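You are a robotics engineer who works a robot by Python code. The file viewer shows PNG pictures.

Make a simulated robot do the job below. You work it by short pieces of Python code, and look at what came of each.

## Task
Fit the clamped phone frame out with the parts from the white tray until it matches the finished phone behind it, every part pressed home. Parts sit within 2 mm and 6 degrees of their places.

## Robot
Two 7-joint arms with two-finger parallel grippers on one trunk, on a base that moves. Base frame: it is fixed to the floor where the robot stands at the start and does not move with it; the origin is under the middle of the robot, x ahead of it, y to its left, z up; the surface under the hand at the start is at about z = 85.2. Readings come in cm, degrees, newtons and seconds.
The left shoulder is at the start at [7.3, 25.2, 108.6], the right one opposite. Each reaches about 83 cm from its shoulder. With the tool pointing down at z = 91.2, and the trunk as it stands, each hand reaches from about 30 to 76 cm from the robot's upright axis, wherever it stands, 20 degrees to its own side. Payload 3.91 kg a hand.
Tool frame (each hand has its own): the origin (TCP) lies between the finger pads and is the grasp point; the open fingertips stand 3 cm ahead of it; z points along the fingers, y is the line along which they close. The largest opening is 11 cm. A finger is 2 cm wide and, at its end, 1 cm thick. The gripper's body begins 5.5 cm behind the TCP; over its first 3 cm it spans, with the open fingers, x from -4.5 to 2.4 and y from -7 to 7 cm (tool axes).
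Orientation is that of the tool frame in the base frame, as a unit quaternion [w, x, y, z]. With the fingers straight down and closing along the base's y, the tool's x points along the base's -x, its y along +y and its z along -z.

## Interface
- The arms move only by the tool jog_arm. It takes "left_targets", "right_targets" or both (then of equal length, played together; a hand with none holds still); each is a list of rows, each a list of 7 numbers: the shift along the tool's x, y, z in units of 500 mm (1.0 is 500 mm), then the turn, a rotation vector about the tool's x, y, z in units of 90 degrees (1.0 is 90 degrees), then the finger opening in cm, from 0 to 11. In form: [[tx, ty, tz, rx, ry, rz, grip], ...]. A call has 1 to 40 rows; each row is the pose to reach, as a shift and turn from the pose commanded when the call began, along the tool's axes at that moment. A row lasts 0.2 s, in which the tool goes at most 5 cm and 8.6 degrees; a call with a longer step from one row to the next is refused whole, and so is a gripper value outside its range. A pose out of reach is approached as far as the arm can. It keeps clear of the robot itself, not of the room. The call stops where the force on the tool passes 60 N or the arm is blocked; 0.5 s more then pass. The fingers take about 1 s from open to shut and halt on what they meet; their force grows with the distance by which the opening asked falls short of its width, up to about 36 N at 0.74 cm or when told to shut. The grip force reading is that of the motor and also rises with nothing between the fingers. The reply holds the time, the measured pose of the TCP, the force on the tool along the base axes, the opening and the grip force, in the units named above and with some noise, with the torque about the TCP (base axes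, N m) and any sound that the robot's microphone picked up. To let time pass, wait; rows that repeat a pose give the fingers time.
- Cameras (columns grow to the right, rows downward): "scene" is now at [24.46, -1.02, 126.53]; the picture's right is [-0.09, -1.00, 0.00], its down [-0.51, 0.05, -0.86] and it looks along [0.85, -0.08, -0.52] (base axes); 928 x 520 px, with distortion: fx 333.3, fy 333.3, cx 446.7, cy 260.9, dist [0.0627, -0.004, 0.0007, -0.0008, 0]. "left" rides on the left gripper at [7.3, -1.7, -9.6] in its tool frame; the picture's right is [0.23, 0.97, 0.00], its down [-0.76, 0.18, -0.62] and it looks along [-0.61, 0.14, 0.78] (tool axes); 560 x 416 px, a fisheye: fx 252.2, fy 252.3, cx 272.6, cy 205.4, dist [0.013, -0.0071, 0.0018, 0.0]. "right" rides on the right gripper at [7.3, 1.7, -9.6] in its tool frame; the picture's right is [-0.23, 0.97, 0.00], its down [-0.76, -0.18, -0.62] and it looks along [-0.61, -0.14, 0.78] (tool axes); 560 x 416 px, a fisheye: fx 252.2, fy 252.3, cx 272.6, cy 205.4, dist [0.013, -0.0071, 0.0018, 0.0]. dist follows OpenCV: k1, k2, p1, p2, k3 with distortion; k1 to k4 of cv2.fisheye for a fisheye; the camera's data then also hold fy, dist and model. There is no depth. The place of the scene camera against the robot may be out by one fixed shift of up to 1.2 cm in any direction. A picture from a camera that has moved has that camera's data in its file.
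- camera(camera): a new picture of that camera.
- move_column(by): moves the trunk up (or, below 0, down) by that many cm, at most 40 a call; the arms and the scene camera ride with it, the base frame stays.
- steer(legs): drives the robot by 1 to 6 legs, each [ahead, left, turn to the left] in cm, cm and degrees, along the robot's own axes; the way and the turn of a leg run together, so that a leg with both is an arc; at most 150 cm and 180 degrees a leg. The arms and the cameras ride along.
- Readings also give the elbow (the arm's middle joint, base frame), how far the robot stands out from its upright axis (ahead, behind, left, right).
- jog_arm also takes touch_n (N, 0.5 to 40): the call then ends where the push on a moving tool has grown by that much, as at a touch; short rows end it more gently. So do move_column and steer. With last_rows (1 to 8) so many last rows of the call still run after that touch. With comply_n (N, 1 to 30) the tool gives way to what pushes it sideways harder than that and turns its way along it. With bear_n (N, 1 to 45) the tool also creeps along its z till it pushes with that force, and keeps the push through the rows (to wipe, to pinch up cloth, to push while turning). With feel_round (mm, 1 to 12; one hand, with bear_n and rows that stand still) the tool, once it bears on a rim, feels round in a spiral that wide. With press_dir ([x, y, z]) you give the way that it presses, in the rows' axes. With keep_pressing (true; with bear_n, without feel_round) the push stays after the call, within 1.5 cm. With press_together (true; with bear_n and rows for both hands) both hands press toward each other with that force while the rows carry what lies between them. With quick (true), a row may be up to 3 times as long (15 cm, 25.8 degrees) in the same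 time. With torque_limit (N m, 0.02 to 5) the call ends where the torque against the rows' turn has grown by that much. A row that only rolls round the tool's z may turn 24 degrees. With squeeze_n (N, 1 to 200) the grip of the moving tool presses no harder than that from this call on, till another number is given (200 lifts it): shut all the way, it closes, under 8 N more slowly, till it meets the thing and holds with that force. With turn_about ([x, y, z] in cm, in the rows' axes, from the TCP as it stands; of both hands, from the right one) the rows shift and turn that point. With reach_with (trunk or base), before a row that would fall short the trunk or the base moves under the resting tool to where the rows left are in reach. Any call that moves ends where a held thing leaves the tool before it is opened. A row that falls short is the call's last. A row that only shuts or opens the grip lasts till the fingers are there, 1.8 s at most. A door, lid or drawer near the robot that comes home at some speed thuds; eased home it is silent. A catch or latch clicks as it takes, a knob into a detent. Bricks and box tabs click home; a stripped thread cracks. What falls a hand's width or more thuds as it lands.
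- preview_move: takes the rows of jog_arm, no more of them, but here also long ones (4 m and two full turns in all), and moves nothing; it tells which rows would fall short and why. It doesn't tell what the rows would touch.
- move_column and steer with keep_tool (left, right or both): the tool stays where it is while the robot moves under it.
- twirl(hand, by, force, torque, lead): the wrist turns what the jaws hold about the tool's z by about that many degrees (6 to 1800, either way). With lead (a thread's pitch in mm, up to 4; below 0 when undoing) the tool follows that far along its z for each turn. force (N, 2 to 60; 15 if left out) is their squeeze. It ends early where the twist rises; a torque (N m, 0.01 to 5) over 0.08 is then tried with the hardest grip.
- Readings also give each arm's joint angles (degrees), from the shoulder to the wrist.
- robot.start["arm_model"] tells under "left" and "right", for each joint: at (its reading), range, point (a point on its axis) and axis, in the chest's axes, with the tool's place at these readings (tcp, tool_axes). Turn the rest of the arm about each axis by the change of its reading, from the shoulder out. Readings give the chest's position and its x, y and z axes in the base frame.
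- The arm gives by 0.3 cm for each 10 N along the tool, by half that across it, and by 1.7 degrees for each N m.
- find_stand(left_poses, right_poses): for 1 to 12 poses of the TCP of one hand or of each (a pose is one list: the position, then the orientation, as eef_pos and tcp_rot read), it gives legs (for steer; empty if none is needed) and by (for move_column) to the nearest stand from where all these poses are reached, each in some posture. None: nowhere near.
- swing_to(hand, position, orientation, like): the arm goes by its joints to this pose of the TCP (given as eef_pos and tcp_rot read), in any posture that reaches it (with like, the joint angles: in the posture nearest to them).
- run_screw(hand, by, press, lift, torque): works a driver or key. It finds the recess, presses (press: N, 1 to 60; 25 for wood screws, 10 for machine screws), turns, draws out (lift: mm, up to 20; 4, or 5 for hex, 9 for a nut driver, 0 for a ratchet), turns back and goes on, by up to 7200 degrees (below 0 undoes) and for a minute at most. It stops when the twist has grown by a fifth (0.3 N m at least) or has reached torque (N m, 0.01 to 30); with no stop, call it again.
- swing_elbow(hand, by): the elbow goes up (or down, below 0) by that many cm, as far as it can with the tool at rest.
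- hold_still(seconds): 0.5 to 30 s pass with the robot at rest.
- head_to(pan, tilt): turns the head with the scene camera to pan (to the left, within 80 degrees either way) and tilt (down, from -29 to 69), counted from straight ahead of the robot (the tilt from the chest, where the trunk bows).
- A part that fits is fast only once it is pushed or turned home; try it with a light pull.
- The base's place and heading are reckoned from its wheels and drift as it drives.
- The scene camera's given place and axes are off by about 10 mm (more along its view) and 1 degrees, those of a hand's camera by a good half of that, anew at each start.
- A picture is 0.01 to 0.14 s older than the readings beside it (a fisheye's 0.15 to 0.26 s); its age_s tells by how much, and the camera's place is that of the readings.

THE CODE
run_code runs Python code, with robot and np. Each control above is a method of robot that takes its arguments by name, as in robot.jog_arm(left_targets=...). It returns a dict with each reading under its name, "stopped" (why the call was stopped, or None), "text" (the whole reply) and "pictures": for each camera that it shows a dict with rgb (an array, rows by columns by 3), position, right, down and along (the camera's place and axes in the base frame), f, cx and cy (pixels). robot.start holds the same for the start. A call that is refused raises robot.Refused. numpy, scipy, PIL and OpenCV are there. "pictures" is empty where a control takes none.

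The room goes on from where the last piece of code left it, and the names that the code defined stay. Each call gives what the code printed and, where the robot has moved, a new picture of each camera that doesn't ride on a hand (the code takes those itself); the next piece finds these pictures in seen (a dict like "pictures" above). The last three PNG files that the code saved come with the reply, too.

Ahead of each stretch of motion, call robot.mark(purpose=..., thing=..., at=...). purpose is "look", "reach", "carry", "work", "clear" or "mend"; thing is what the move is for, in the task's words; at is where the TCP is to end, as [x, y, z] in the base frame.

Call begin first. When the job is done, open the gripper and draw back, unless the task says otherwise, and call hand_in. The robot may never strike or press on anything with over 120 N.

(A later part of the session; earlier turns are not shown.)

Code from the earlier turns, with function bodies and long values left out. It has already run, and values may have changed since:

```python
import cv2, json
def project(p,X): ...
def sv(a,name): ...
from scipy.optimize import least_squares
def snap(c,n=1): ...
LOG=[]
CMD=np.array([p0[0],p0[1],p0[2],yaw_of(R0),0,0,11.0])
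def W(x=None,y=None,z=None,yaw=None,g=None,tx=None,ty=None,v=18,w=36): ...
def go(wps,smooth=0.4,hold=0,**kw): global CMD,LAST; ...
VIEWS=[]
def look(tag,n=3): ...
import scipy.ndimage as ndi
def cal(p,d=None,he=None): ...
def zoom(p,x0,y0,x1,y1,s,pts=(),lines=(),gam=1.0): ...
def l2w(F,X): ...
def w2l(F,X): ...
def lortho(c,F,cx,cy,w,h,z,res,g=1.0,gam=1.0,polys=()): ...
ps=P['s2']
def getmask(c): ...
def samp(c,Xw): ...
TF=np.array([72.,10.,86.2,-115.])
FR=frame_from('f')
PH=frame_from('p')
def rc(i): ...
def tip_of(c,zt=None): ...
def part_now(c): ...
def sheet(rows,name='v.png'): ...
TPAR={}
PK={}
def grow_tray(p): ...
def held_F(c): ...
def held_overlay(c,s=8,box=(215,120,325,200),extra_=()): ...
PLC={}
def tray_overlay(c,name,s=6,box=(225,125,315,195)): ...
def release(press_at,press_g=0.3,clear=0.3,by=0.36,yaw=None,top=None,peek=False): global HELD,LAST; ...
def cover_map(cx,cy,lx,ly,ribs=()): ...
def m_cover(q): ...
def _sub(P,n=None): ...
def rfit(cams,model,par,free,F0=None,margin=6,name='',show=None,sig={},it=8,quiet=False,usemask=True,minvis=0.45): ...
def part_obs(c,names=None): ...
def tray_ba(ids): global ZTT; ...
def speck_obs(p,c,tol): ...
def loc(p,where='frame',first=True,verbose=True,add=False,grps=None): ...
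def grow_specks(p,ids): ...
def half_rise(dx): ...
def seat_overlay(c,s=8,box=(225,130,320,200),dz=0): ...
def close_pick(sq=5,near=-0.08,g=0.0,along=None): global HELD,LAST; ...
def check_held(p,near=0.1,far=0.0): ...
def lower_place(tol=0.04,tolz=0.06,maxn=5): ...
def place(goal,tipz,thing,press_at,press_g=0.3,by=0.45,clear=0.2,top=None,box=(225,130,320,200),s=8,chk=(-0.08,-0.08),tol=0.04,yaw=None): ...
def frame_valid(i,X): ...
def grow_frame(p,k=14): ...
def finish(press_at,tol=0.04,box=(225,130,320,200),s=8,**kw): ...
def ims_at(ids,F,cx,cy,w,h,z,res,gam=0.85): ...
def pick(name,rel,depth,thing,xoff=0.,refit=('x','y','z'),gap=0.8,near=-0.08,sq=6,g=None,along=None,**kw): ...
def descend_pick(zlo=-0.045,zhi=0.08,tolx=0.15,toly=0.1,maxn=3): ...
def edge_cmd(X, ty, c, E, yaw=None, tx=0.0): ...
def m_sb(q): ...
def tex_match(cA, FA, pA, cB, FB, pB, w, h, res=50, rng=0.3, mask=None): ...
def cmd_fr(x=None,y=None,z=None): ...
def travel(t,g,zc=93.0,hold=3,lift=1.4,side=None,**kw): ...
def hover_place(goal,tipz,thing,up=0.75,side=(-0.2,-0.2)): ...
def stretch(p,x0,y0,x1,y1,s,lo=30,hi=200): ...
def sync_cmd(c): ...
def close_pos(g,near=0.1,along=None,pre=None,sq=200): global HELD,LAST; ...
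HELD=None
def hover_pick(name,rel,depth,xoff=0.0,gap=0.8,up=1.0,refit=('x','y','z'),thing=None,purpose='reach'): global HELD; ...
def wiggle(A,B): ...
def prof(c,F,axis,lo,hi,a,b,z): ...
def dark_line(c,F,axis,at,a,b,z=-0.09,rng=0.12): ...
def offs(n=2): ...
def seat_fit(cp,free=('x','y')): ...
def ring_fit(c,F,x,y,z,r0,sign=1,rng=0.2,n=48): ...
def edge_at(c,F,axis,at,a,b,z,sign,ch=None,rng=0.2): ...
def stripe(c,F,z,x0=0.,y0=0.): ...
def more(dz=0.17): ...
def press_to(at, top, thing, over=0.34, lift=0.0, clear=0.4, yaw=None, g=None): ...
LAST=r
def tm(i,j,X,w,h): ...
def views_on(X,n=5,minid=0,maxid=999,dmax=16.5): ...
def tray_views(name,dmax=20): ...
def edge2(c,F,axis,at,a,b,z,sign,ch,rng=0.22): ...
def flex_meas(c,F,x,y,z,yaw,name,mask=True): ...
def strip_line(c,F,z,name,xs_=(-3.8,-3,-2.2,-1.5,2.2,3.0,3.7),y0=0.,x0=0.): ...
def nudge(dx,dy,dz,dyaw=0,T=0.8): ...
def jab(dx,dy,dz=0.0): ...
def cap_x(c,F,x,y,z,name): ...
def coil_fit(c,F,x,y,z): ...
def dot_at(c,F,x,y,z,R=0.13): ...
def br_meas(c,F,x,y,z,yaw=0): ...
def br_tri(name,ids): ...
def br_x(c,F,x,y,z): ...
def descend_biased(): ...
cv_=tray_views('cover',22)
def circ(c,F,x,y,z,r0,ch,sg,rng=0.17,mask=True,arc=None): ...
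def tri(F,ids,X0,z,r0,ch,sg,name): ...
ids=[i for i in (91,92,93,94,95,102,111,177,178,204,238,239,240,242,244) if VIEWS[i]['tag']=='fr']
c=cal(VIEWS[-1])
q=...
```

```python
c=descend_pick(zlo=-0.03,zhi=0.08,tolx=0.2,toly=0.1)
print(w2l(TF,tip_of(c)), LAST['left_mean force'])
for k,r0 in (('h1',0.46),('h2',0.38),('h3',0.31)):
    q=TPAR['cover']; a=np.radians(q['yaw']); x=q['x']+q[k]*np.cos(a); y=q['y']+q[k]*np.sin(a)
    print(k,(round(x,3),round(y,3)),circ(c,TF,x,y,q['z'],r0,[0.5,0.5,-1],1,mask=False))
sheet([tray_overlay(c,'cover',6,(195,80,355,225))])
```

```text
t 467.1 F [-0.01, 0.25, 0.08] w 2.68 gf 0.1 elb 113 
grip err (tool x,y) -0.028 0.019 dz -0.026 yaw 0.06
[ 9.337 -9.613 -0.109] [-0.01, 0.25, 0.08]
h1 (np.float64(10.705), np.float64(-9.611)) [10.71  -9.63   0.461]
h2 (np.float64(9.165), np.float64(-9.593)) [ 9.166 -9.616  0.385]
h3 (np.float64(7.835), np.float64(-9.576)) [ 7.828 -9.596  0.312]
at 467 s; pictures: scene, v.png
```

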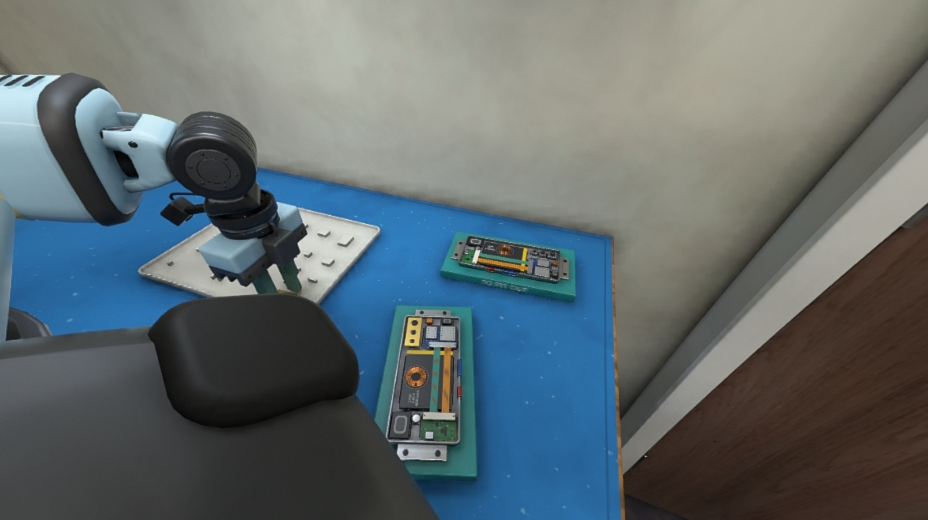

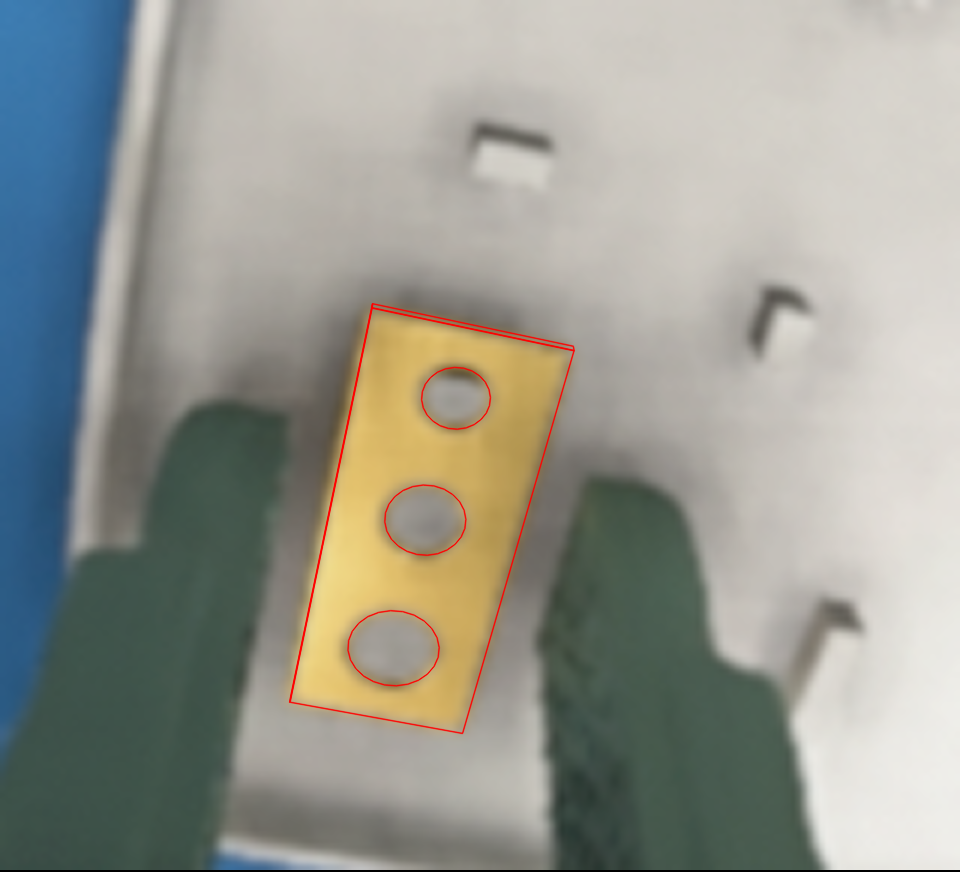

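```python
PK['skip']='cover'; PK['rows']=[]
c=close_pick(sq=6,near=-0.1); PK['skip']=None
print(HELD)
def cov_meas(c):
    F=held_F(c); q=HELD['s']; out=[]
    for k,r0 in (('h1',0.46),('h2',0.383),('h3',0.312)):
        out.append(circ(c,F,q[k],0,q['z'],r0,[0.5,0.5,-1],1,mask=False)-[q[k],0,0])
    return np.array(out)
try: print(cov_meas(c))
except Exception as e: print('ERR',e)
```

```text
t 468.8 F [0.01, -0.02, 0.13] w 1.89 gf 7.1 elb 113 
pre [0.033 0.036 3.036] closed [0.034 0.028 3.046]
shift -0.01 ncc 0.94
held [0.029 0.018 3.032]
depth 0.168
{'name': 'cover', 'pt': array([0.029, 0.018, 3.032]), 'dyaw': -0.0, 's': {'x': 9.365, 'y': -9.595, 'z': 0.055, 'lx': 4.5, 'ly': 1.86, 'yaw': -0.7, 'h1': 1.34, 'h2': -0.2, 'h3': -1.53, 'd1': 0.93, 'd2': 0.78, 'd3': 0.63, 'px': 1, 'py': 1}, 'view': 247, 'w': 1.89, 'al': 4.5, 'ac': 1.86, 'pre': 246}
[[ 0.019 -0.02   0.459]
 [ 0.01  -0.024  0.38 ]
 [-0.002 -0.021  0.31 ]]
at 469 s; pictures: scene, v.png
```

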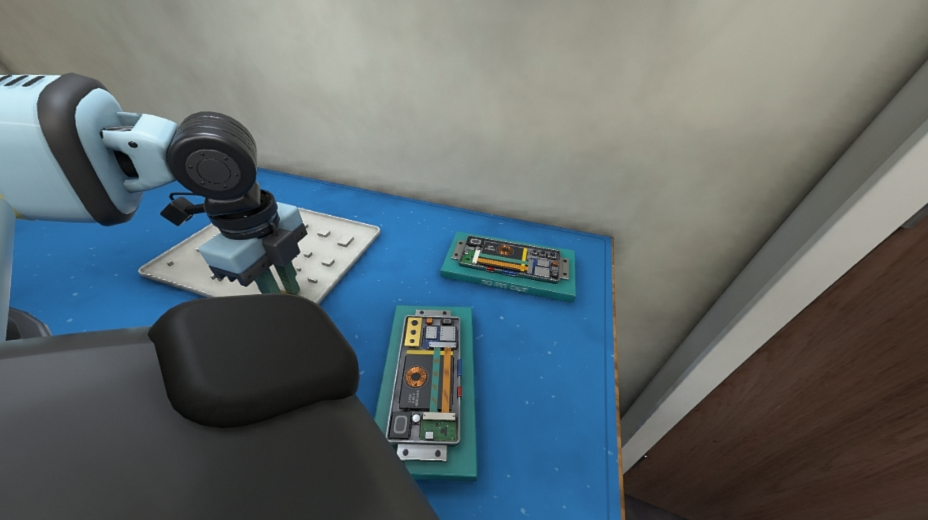

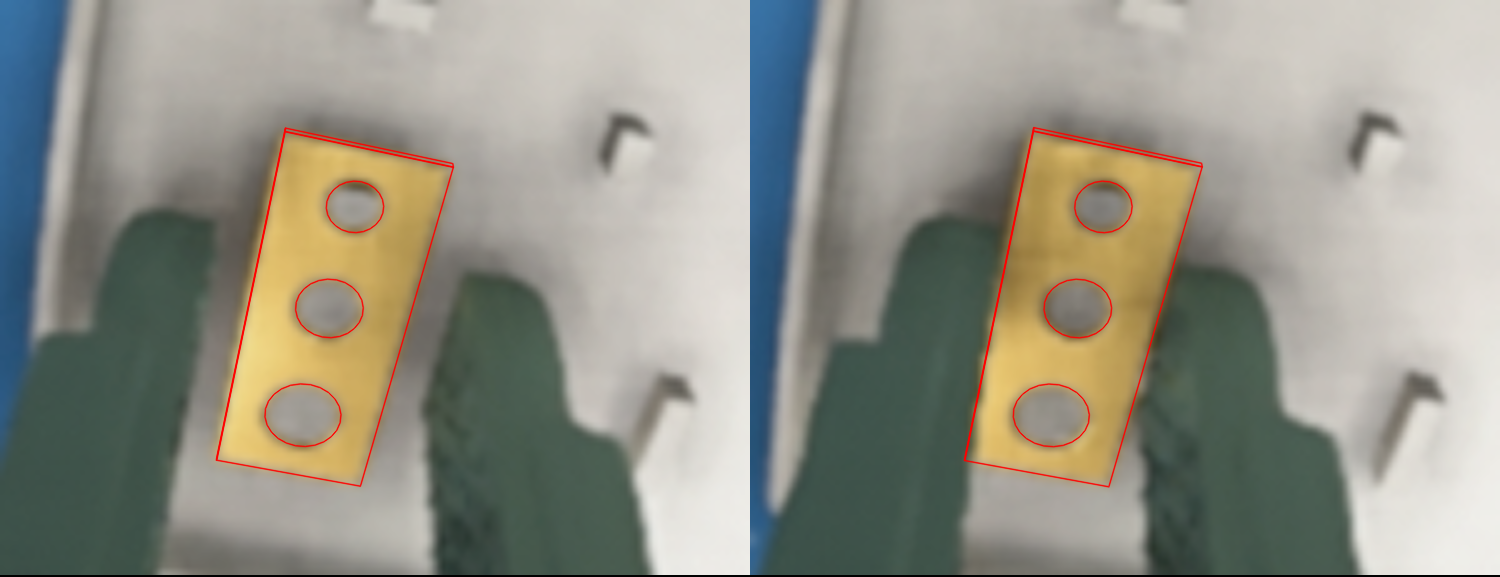

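```python
HELD['pt'][1]=0.004
c=hover_place([5.305,2.355,0.35,0.0],0.42,'gold camera cover',side=(0.24,0.2))
check_held(VIEWS[-1]); print(cov_meas(c)); print('tip',w2l(FR,tip_of(c)))
sheet([np.hstack([zoom(c,195,80,355,225,5,gam=0.8),held_overlay(c,5,(195,80,355,225))])])
```

```text
t 472.9 F [0.14, 0.11, -0.33] w 1.9 gf 7.1 elb 106 
release top z 0.59, drop 0.24
loc v248 frame 4/6 mat 10/10 marks [] lines 17 (0.09) pts 0.09 sd 0.011 true-cmd [-0.15  0.1  -0.04] [ 0.06 -0.27  0.06]
part at [5.588 2.538 1.342 0.056] err [-0.283 -0.183 -0.755 -0.056] tip z 1.175 tilt [-0.234  0.147]
in-hand check: shift 0.03 ncc 0.81 w 1.9
[[ 0.022 -0.018  0.439]
 [ 0.003 -0.013  0.362]
 [-0.005 -0.015  0.292]]
tip [5.556 2.553 1.175]
at 473 s; pictures: scene, v.png
```

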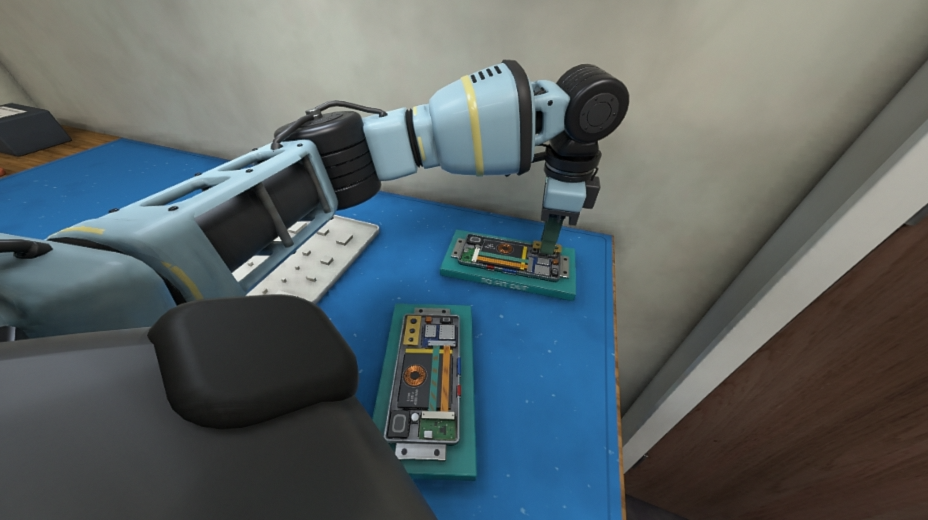

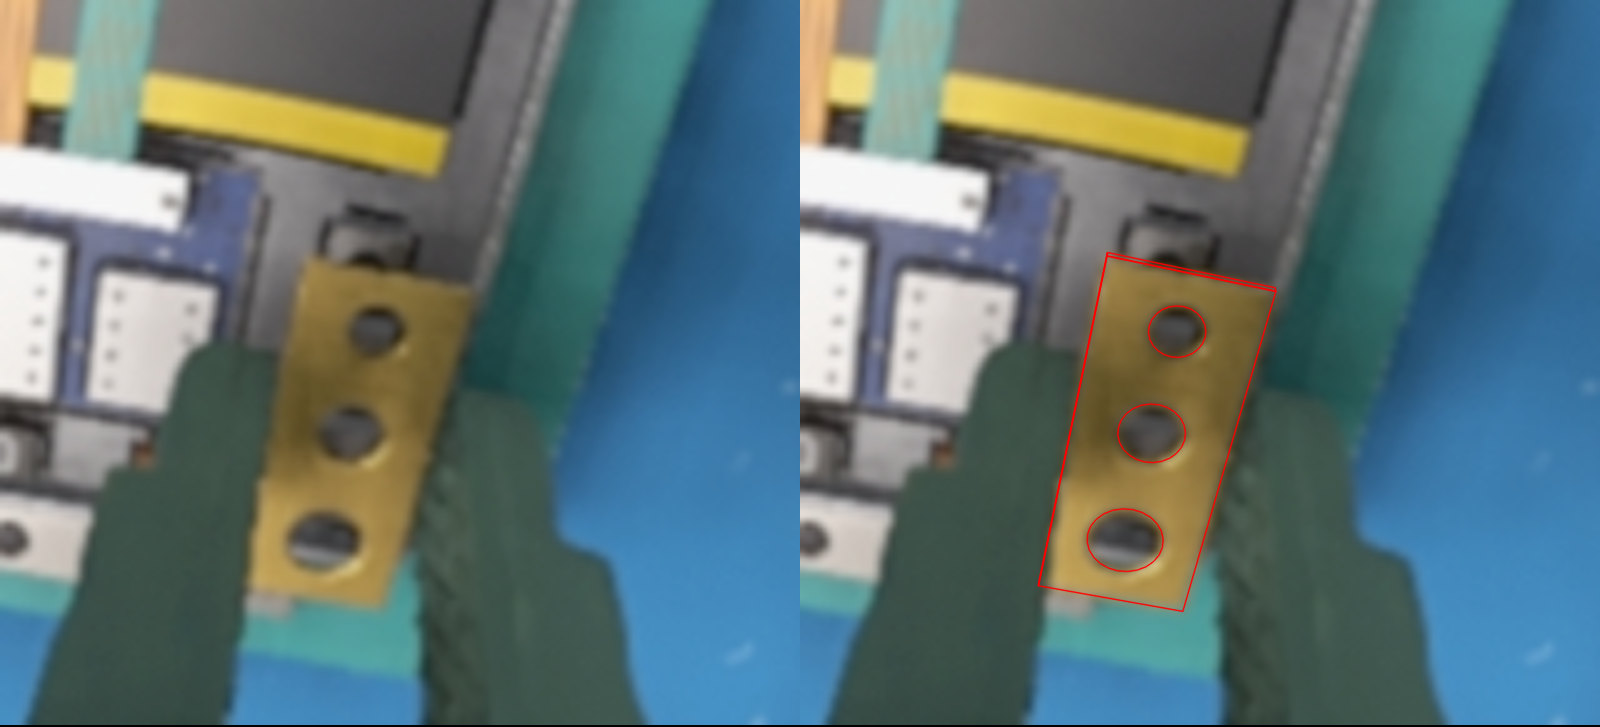

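```python
c=lower_place(maxn=1)
print('part',part_now(c),'tip',w2l(FR,tip_of(c)))
print(cov_meas(c))
sheet([np.hstack([zoom(c,225,115,325,215,8,gam=0.6),held_overlay(c,8,(225,115,325,215))])])
```

```text
off [-0.07  -0.006 -0.078  0.022] tip z 0.342 Fz -0.01 
part [5.235 2.349 0.509 0.022] tip [5.204 2.364 0.342]
[[ 0.006 -0.017  0.411]
 [ 0.002 -0.001  0.346]
 [-0.021 -0.001  0.272]]
at 474 s; pictures: scene, v.png
```

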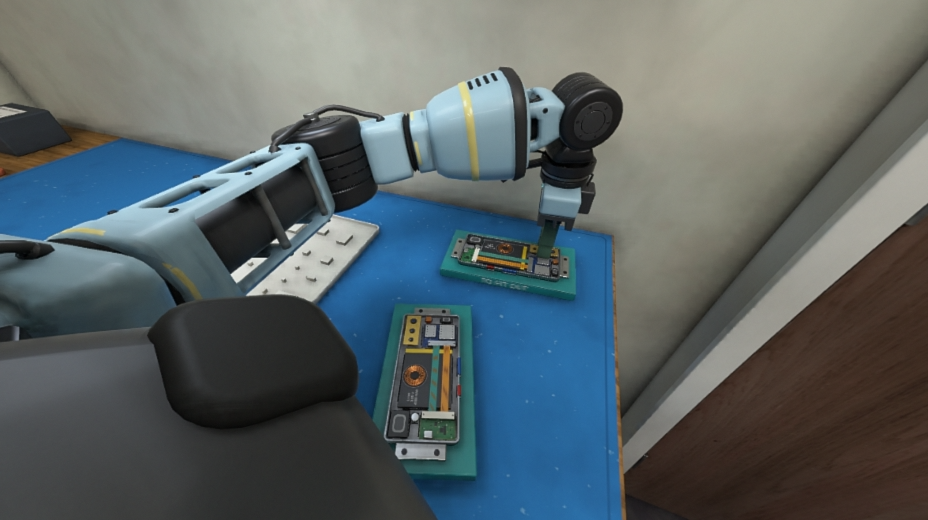

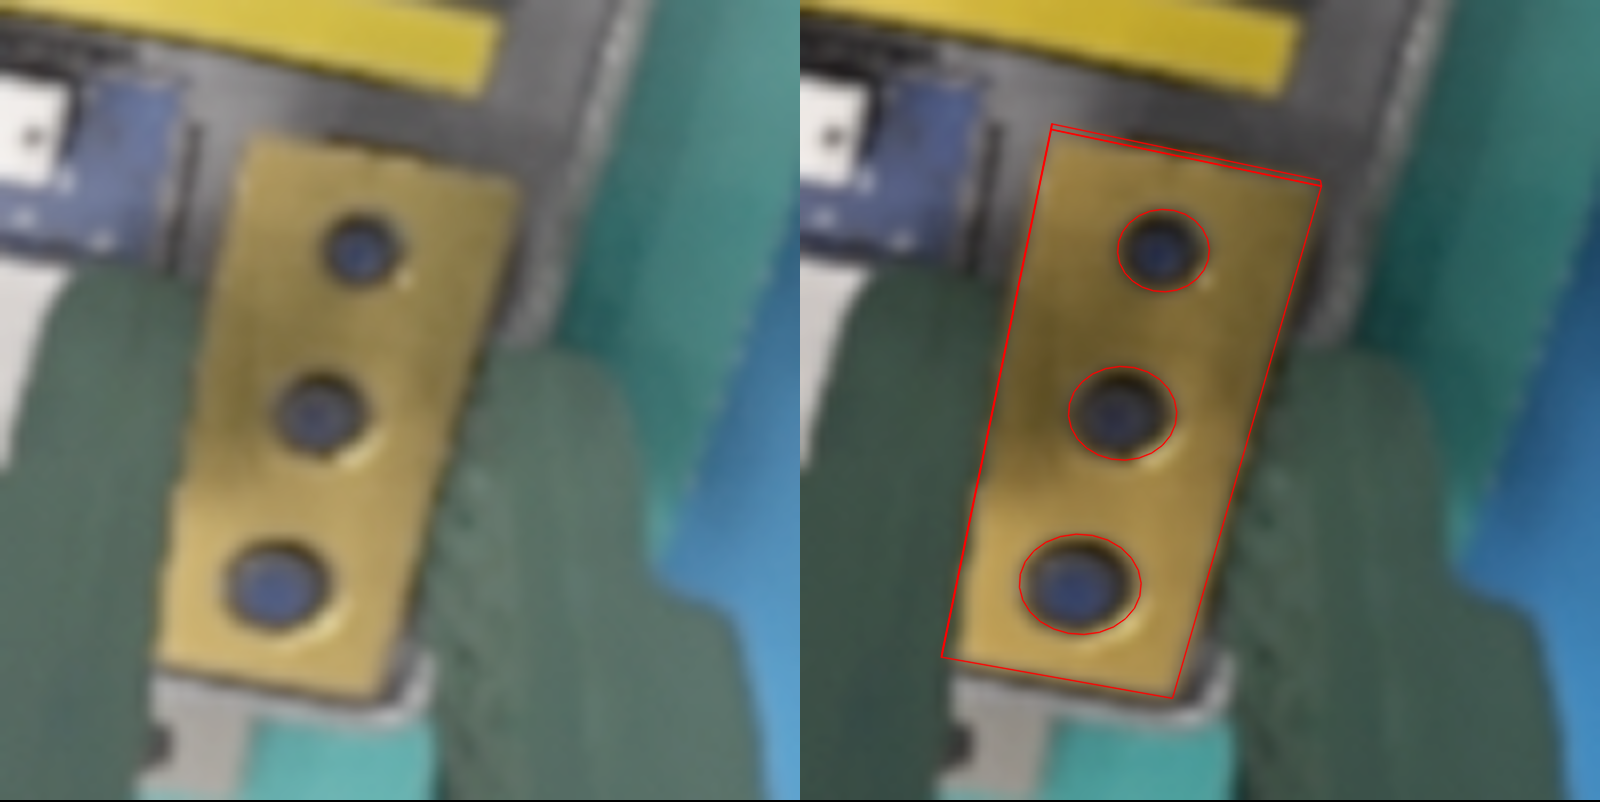

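```python
c=release([5.4,3.025],press_g=2.3,clear=0.12,by=0.41,top=0.51,peek=True)
pk=cal(VIEWS[PLC['peek']])
sheet([seat_overlay(pk,7,(225,115,335,215)),seat_overlay(c,7,(215,115,325,215))])
```

```text
t 475.4 F [-0.07, 0.29, 0.28] w 2.28 gf 0.1 elb 106 
after opening: picture shift 0.04 (= drop 0.07) ncc 0.95 tip moved [-0.001  0.006  0.002]
t 477.1 F [0.27, 0.07, -0.08] w 2.28 gf 0.1 elb 106 
tip [5.468 3.044 0.818]
at 477 s; pictures: scene, v.png
```

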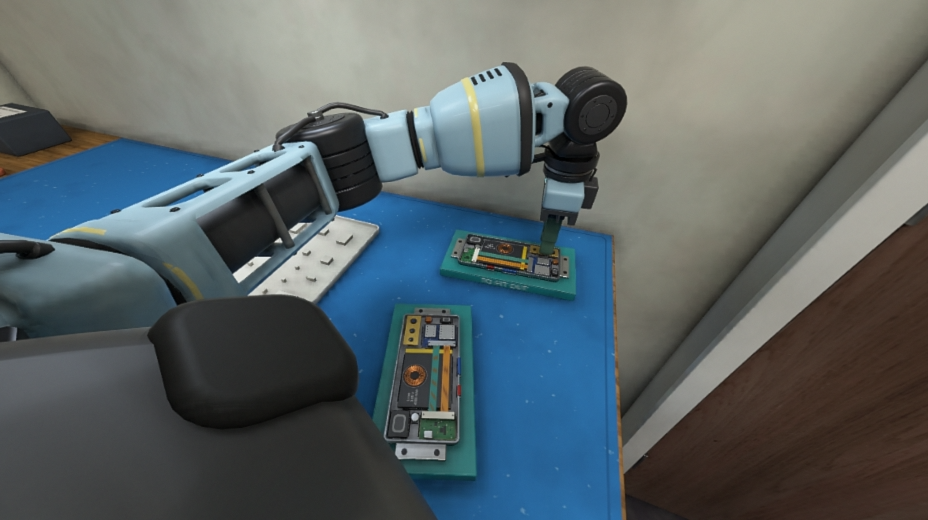

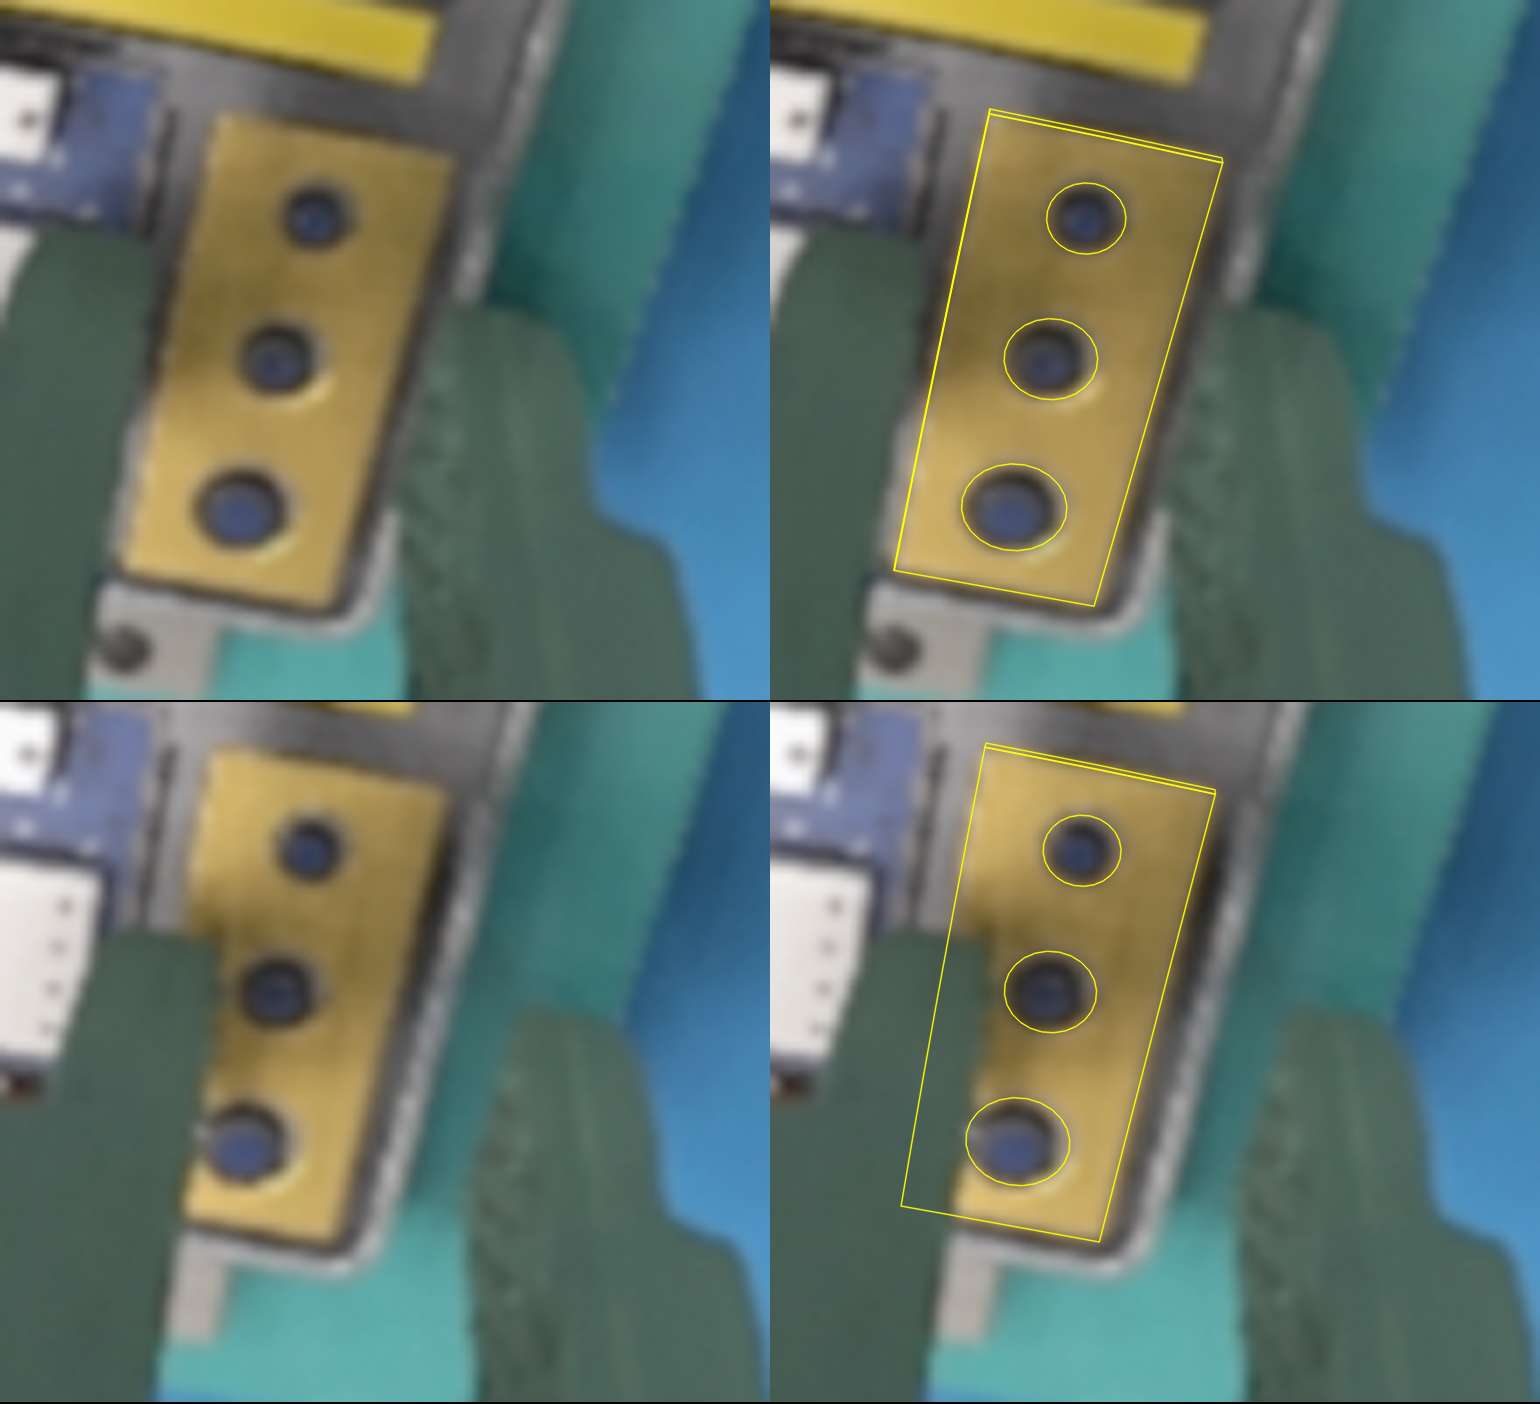

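```python
r=press_to([5.45,3.03],0.33,'gold camera cover',over=0.36)
print(r['left_mean force'],r['left_moment'])
c=cal(VIEWS[-1]); sheet([seat_overlay(c,7,(215,115,325,215))])
```

```text
t 478.6 F [-1.09, 0.8, 7.87] w 2.3 gf 0.4 elb 105 ['heard: snap']
pressed: tip [5.443 2.993 0.387] HEARD snap
[-1.09, 0.8, 7.87] [0.07, 0.14, -0.01]
at 479 s; pictures: scene, v.png
```

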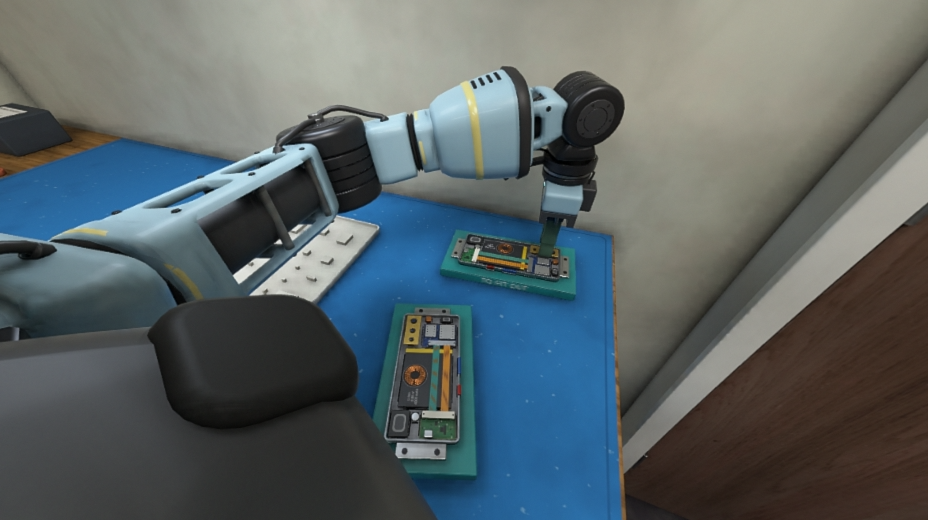

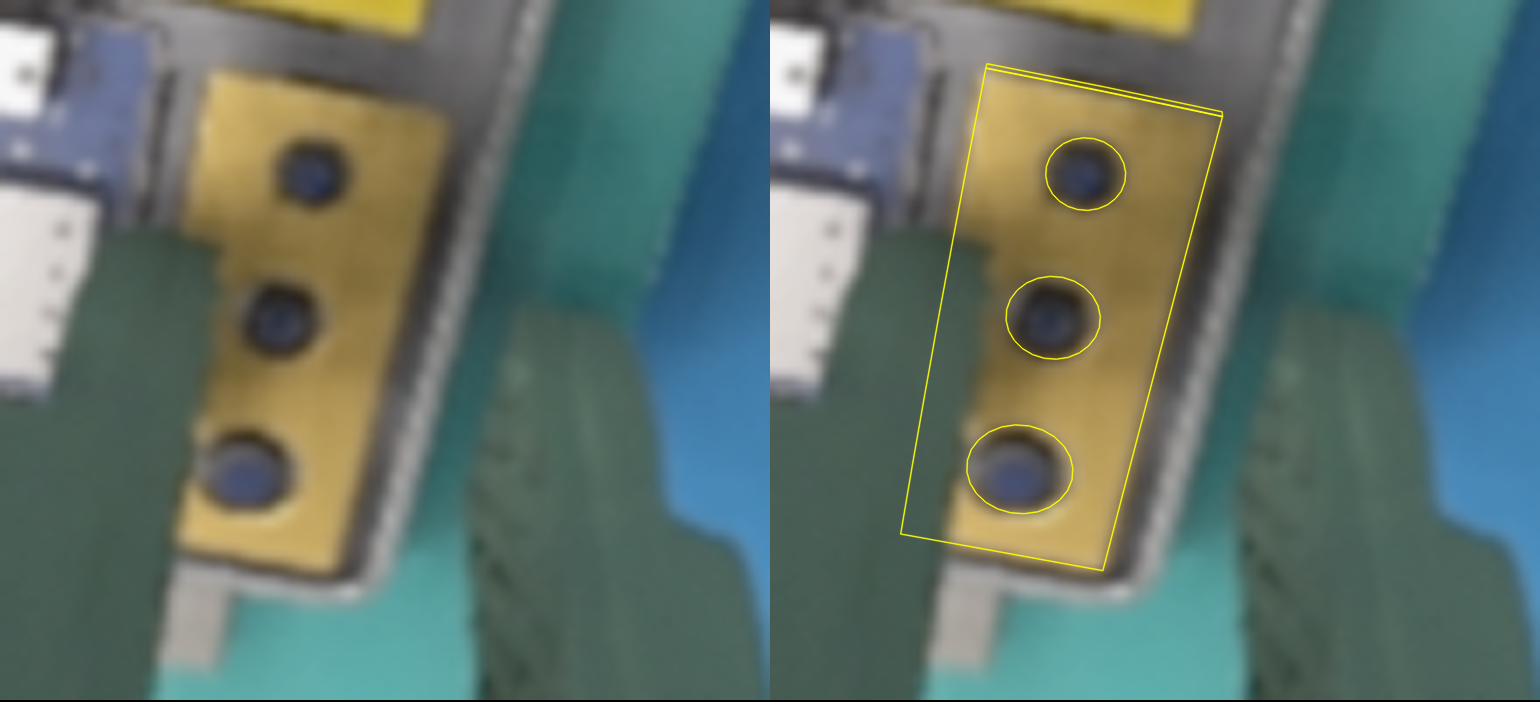

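```python
print([(round(x['time'],1) if 'time' in x else None, x.get('heard')) for x in LOG if x.get('heard')])
r=press_to([1.42,1.5],0.21,'battery',over=0.5,clear=0.68,g=0)
print(r['left_mean force'],r['left_moment'])
c=cal(VIEWS[-1]); sheet([zoom(c,150,20,400,300,4,gam=0.7)])
```

```text
[(None, 'snap'), (None, 'snap'), (None, 'snap'), (None, 'snap'), (None, 'snap'), (None, 'snap'), (None, 'snap'), (None, 'snap'), (None, 'snap'), (None, 'snap'), (None, 'snap'), (None, 'snap'), (None, 'snap'), (None, 'snap'), (None, 'snap'), (None, 'snap'), (None, 'snap'), (None, 'snap')]
t 481.5 F [0.4, 0.56, 9.55] w 0.01 gf 27.6 elb 105 
pressed: tip [1.398 1.455 0.214] HEARD None
[0.4, 0.56, 9.55] [0.06, 0.08, 0.0]
at 482 s; pictures: scene, v.png
```

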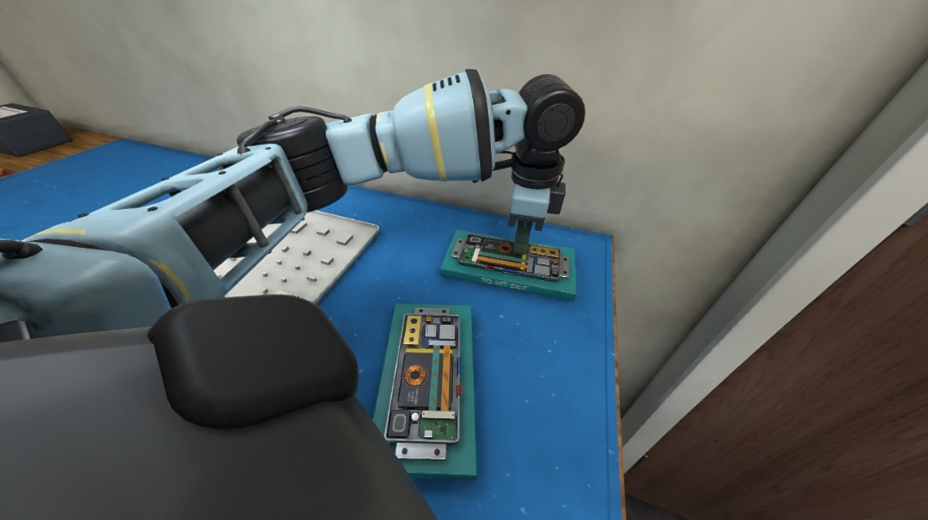

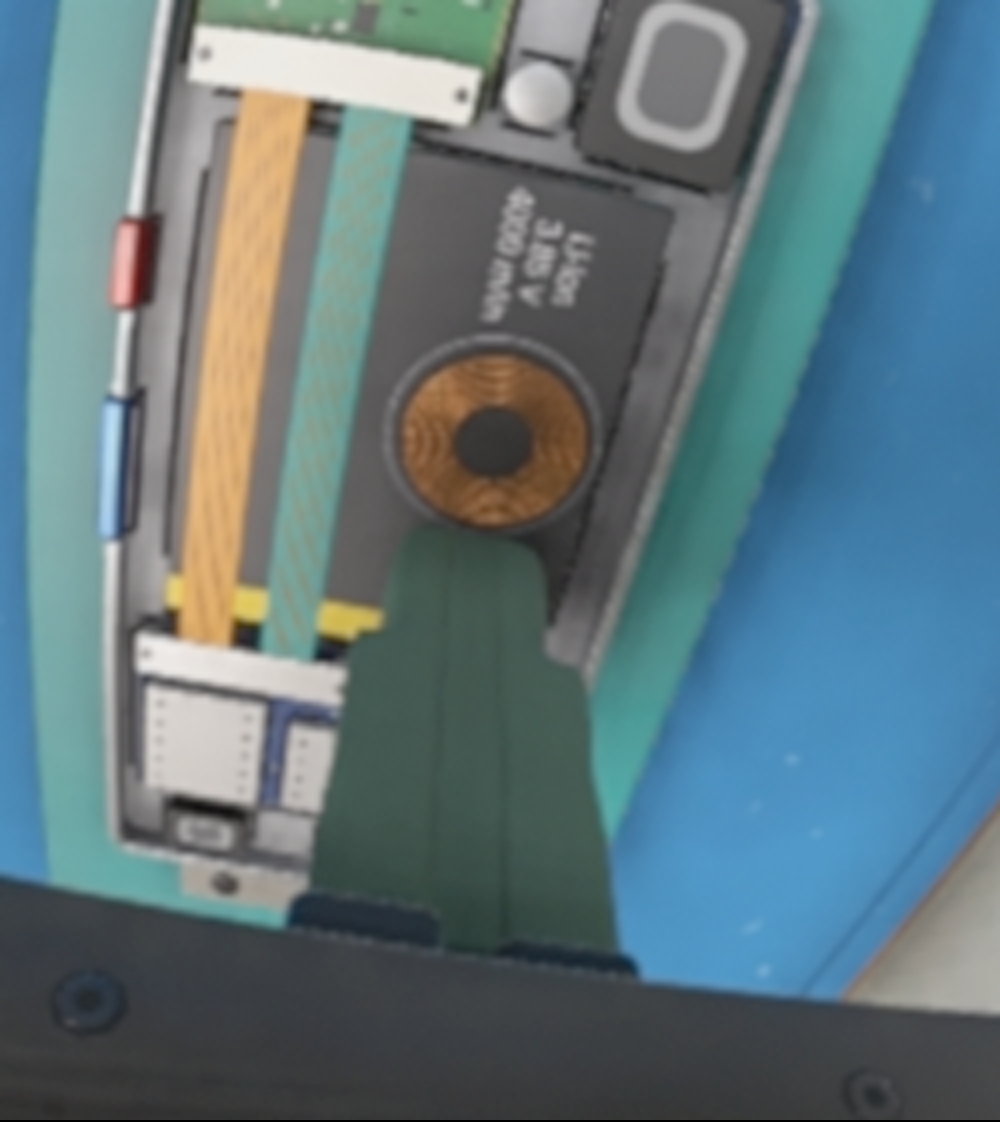

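```python
a=w2l(FR,CMD[:3]); Bq=cmd_fr(a[0]-2.5,a[1]-0.5,a[2]+12.5)
robot.mark(purpose="clear",thing="phone frame",at=[float(v) for v in Bq])
r=go([W(z=CMD[2]+1.4,v=4),W(*Bq,g=9.0,v=14)],smooth=0.25,hold=2)
p=look('fr'); c=cal(p)
print(r['left_width'], r['left_mean force'], r.get('heard'), r['stopped'], w2l(FR,tip_of(c)))
sheet([zoom(c,150,0,400,260,5,gam=0.8)])
```

```text
t 483.8 F [-0.19, -0.06, 0.48] w 9.0 gf 0.0 elb 112 
9.0 [-0.19, -0.06, 0.48] None None [-1.053  1.162 12.125]
at 484 s; pictures: scene, v.png
```

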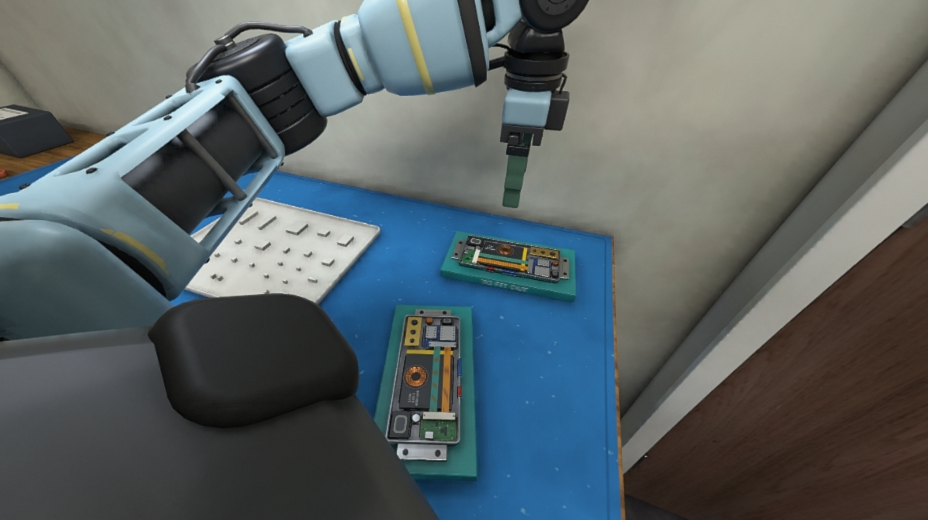

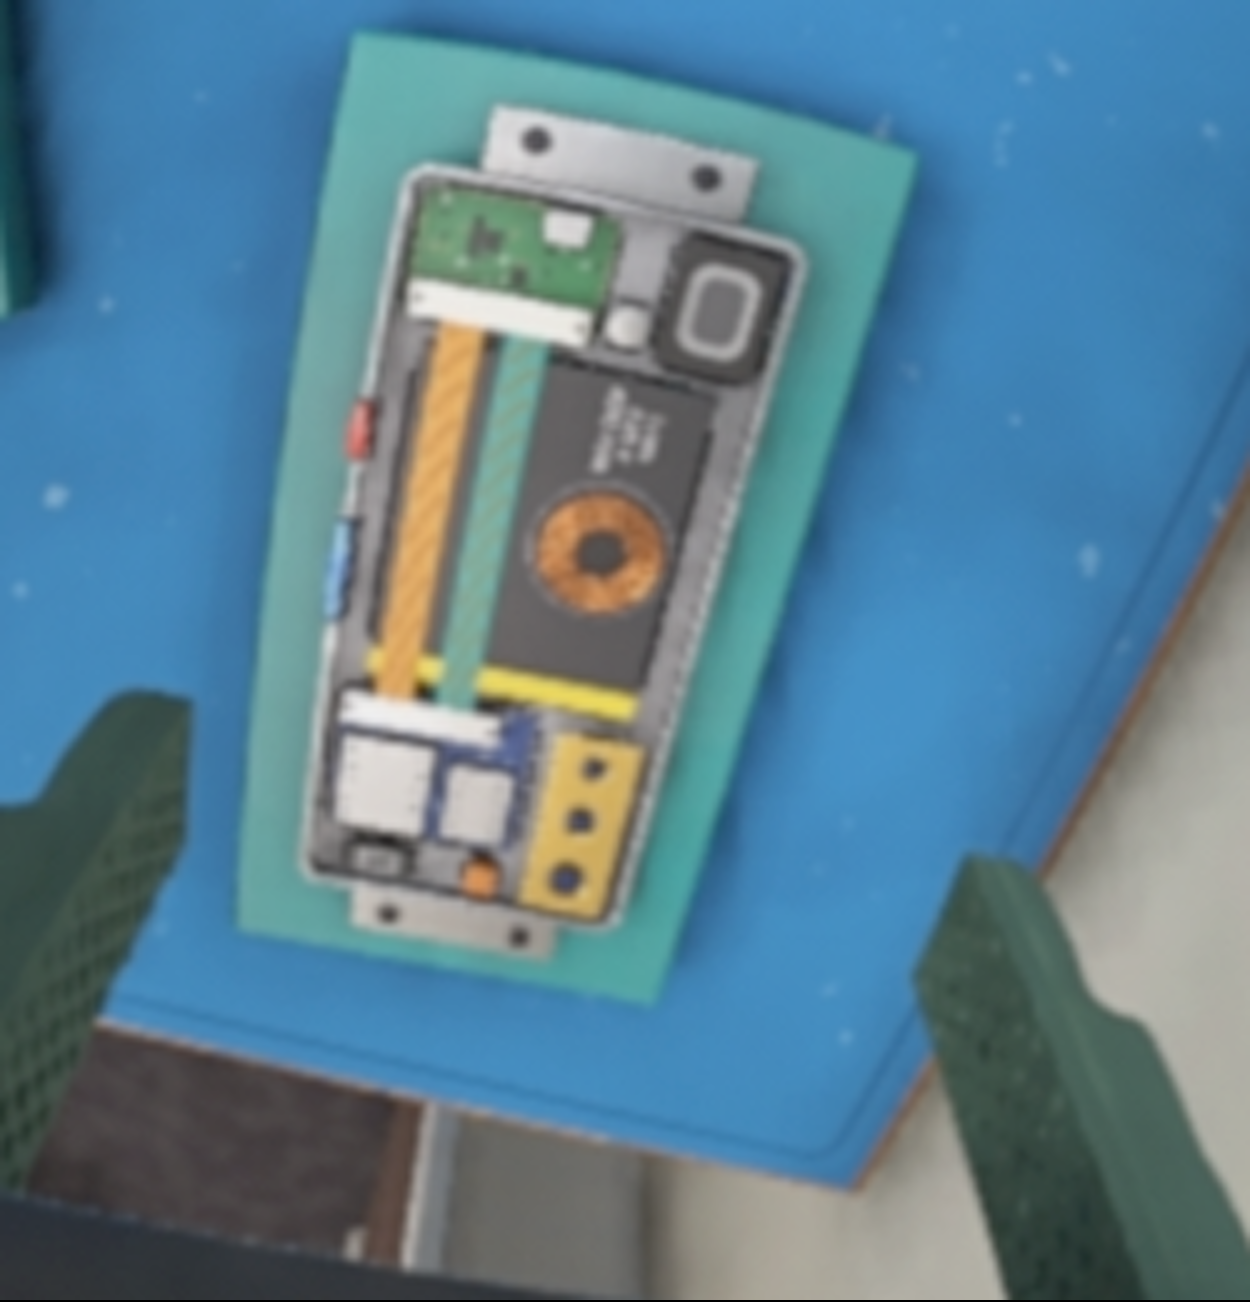

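```python
cF=cal(VIEWS[-1])
try:
    cF=loc(VIEWS[-1],verbose=True)
except Exception as e: print('loc',e)
# best earlier hand view of the finished phone
best=[]
corn=l2w(PH,np.array([[8,4,0.2],[8,-4,0.2],[-8,4,0.2],[-8,-4,0.2],[0,0,0.2]]))
for i,v in enumerate(VIEWS):
    try:
        cc=cal(v)
        if cc['rgb'].shape[1]!=560: continue
        uv=project(cc,corn)
        if (uv[:,0]>3).all() and (uv[:,0]<556).all() and (uv[:,1]>3).all() and (uv[:,1]<300).all():
            best.append((cv2.contourArea(cv2.convexHull(uv[:4].astype(np.float32))),i))
    except Exception as e: pass
best.sort(reverse=True); print(best[:6])
ims=[lortho(cF,FR,0,0,9.5,17,0.25,50,g=1.0,gam=0.8)]
for a_,i in best[:2]: ims.append(lortho(cal(VIEWS[i]),PH,0,0,9.5,17,0.25,50,g=1.0,gam=0.8))
sv(np.hstack(ims),'cmp.png')
ps,_=snap('scene',6)
sv(np.vstack([zoom(ps,130,185,400,315,5,gam=1.0)]),'tray.png')
sv(zoom(ps,370,220,590,490,5,gam=0.8),'both.png')
```

```text
loc: too few matches 0
[(18927.106258569256, 2), (18144.419167300744, 0), (13833.46840691747, 3)]
Traceback (most recent call last):
  File "code224", line 18, in <module>
    ims=[lortho(cF,FR,0,0,9.5,17,0.25,50,g=1.0,gam=0.8)]
         ~~~~~~^^^^^^^^^^^^^^^^^^^^^^^^^^^^^^^^^^^^^^^^
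  File "code25", line 11, in lortho
    cw=l2w(F,[cx,cy,z]); im=ortho(c,cw[:2],w,h,cw[2],res,F[3]).copy()
                            ~~~~~^^^^^^^^^^^^^^^^^^^^^^^^^^^^^
  File "code2", line 43, in ortho
    uv=project(p,X).astype(np.float32)
       ~~~~~~~^^^^^
  File "code2", line 6, in project
    Xc=(X.reshape(-1,3)-p['position'])@camR(p)
                        ~^^^^^^^^^^^^
TypeError: 'NoneType' object is not subscriptable
at 484 s; pictures: none, as the robot has not moved
```

```python
cF=cal(VIEWS[-1])
ims=[lortho(cF,FR,0,0,9.5,17,0.25,50,g=1.0,gam=0.8)]
for a_,i in best[:3]: ims.append(lortho(cal(VIEWS[i]),PH,0,0,9.5,17,0.25,50,g=1.0,gam=0.8))
sv(np.hstack(ims),'cmp.png')
ps,_=snap('scene',6)
sv(np.vstack([zoom(ps,130,185,400,315,5,gam=1.0)]),'tray.png')
sv(zoom(ps,370,220,590,490,5,gam=0.8),'both.png')
```

```text
at 484 s; pictures: cmp.png, tray.png, both.png
```

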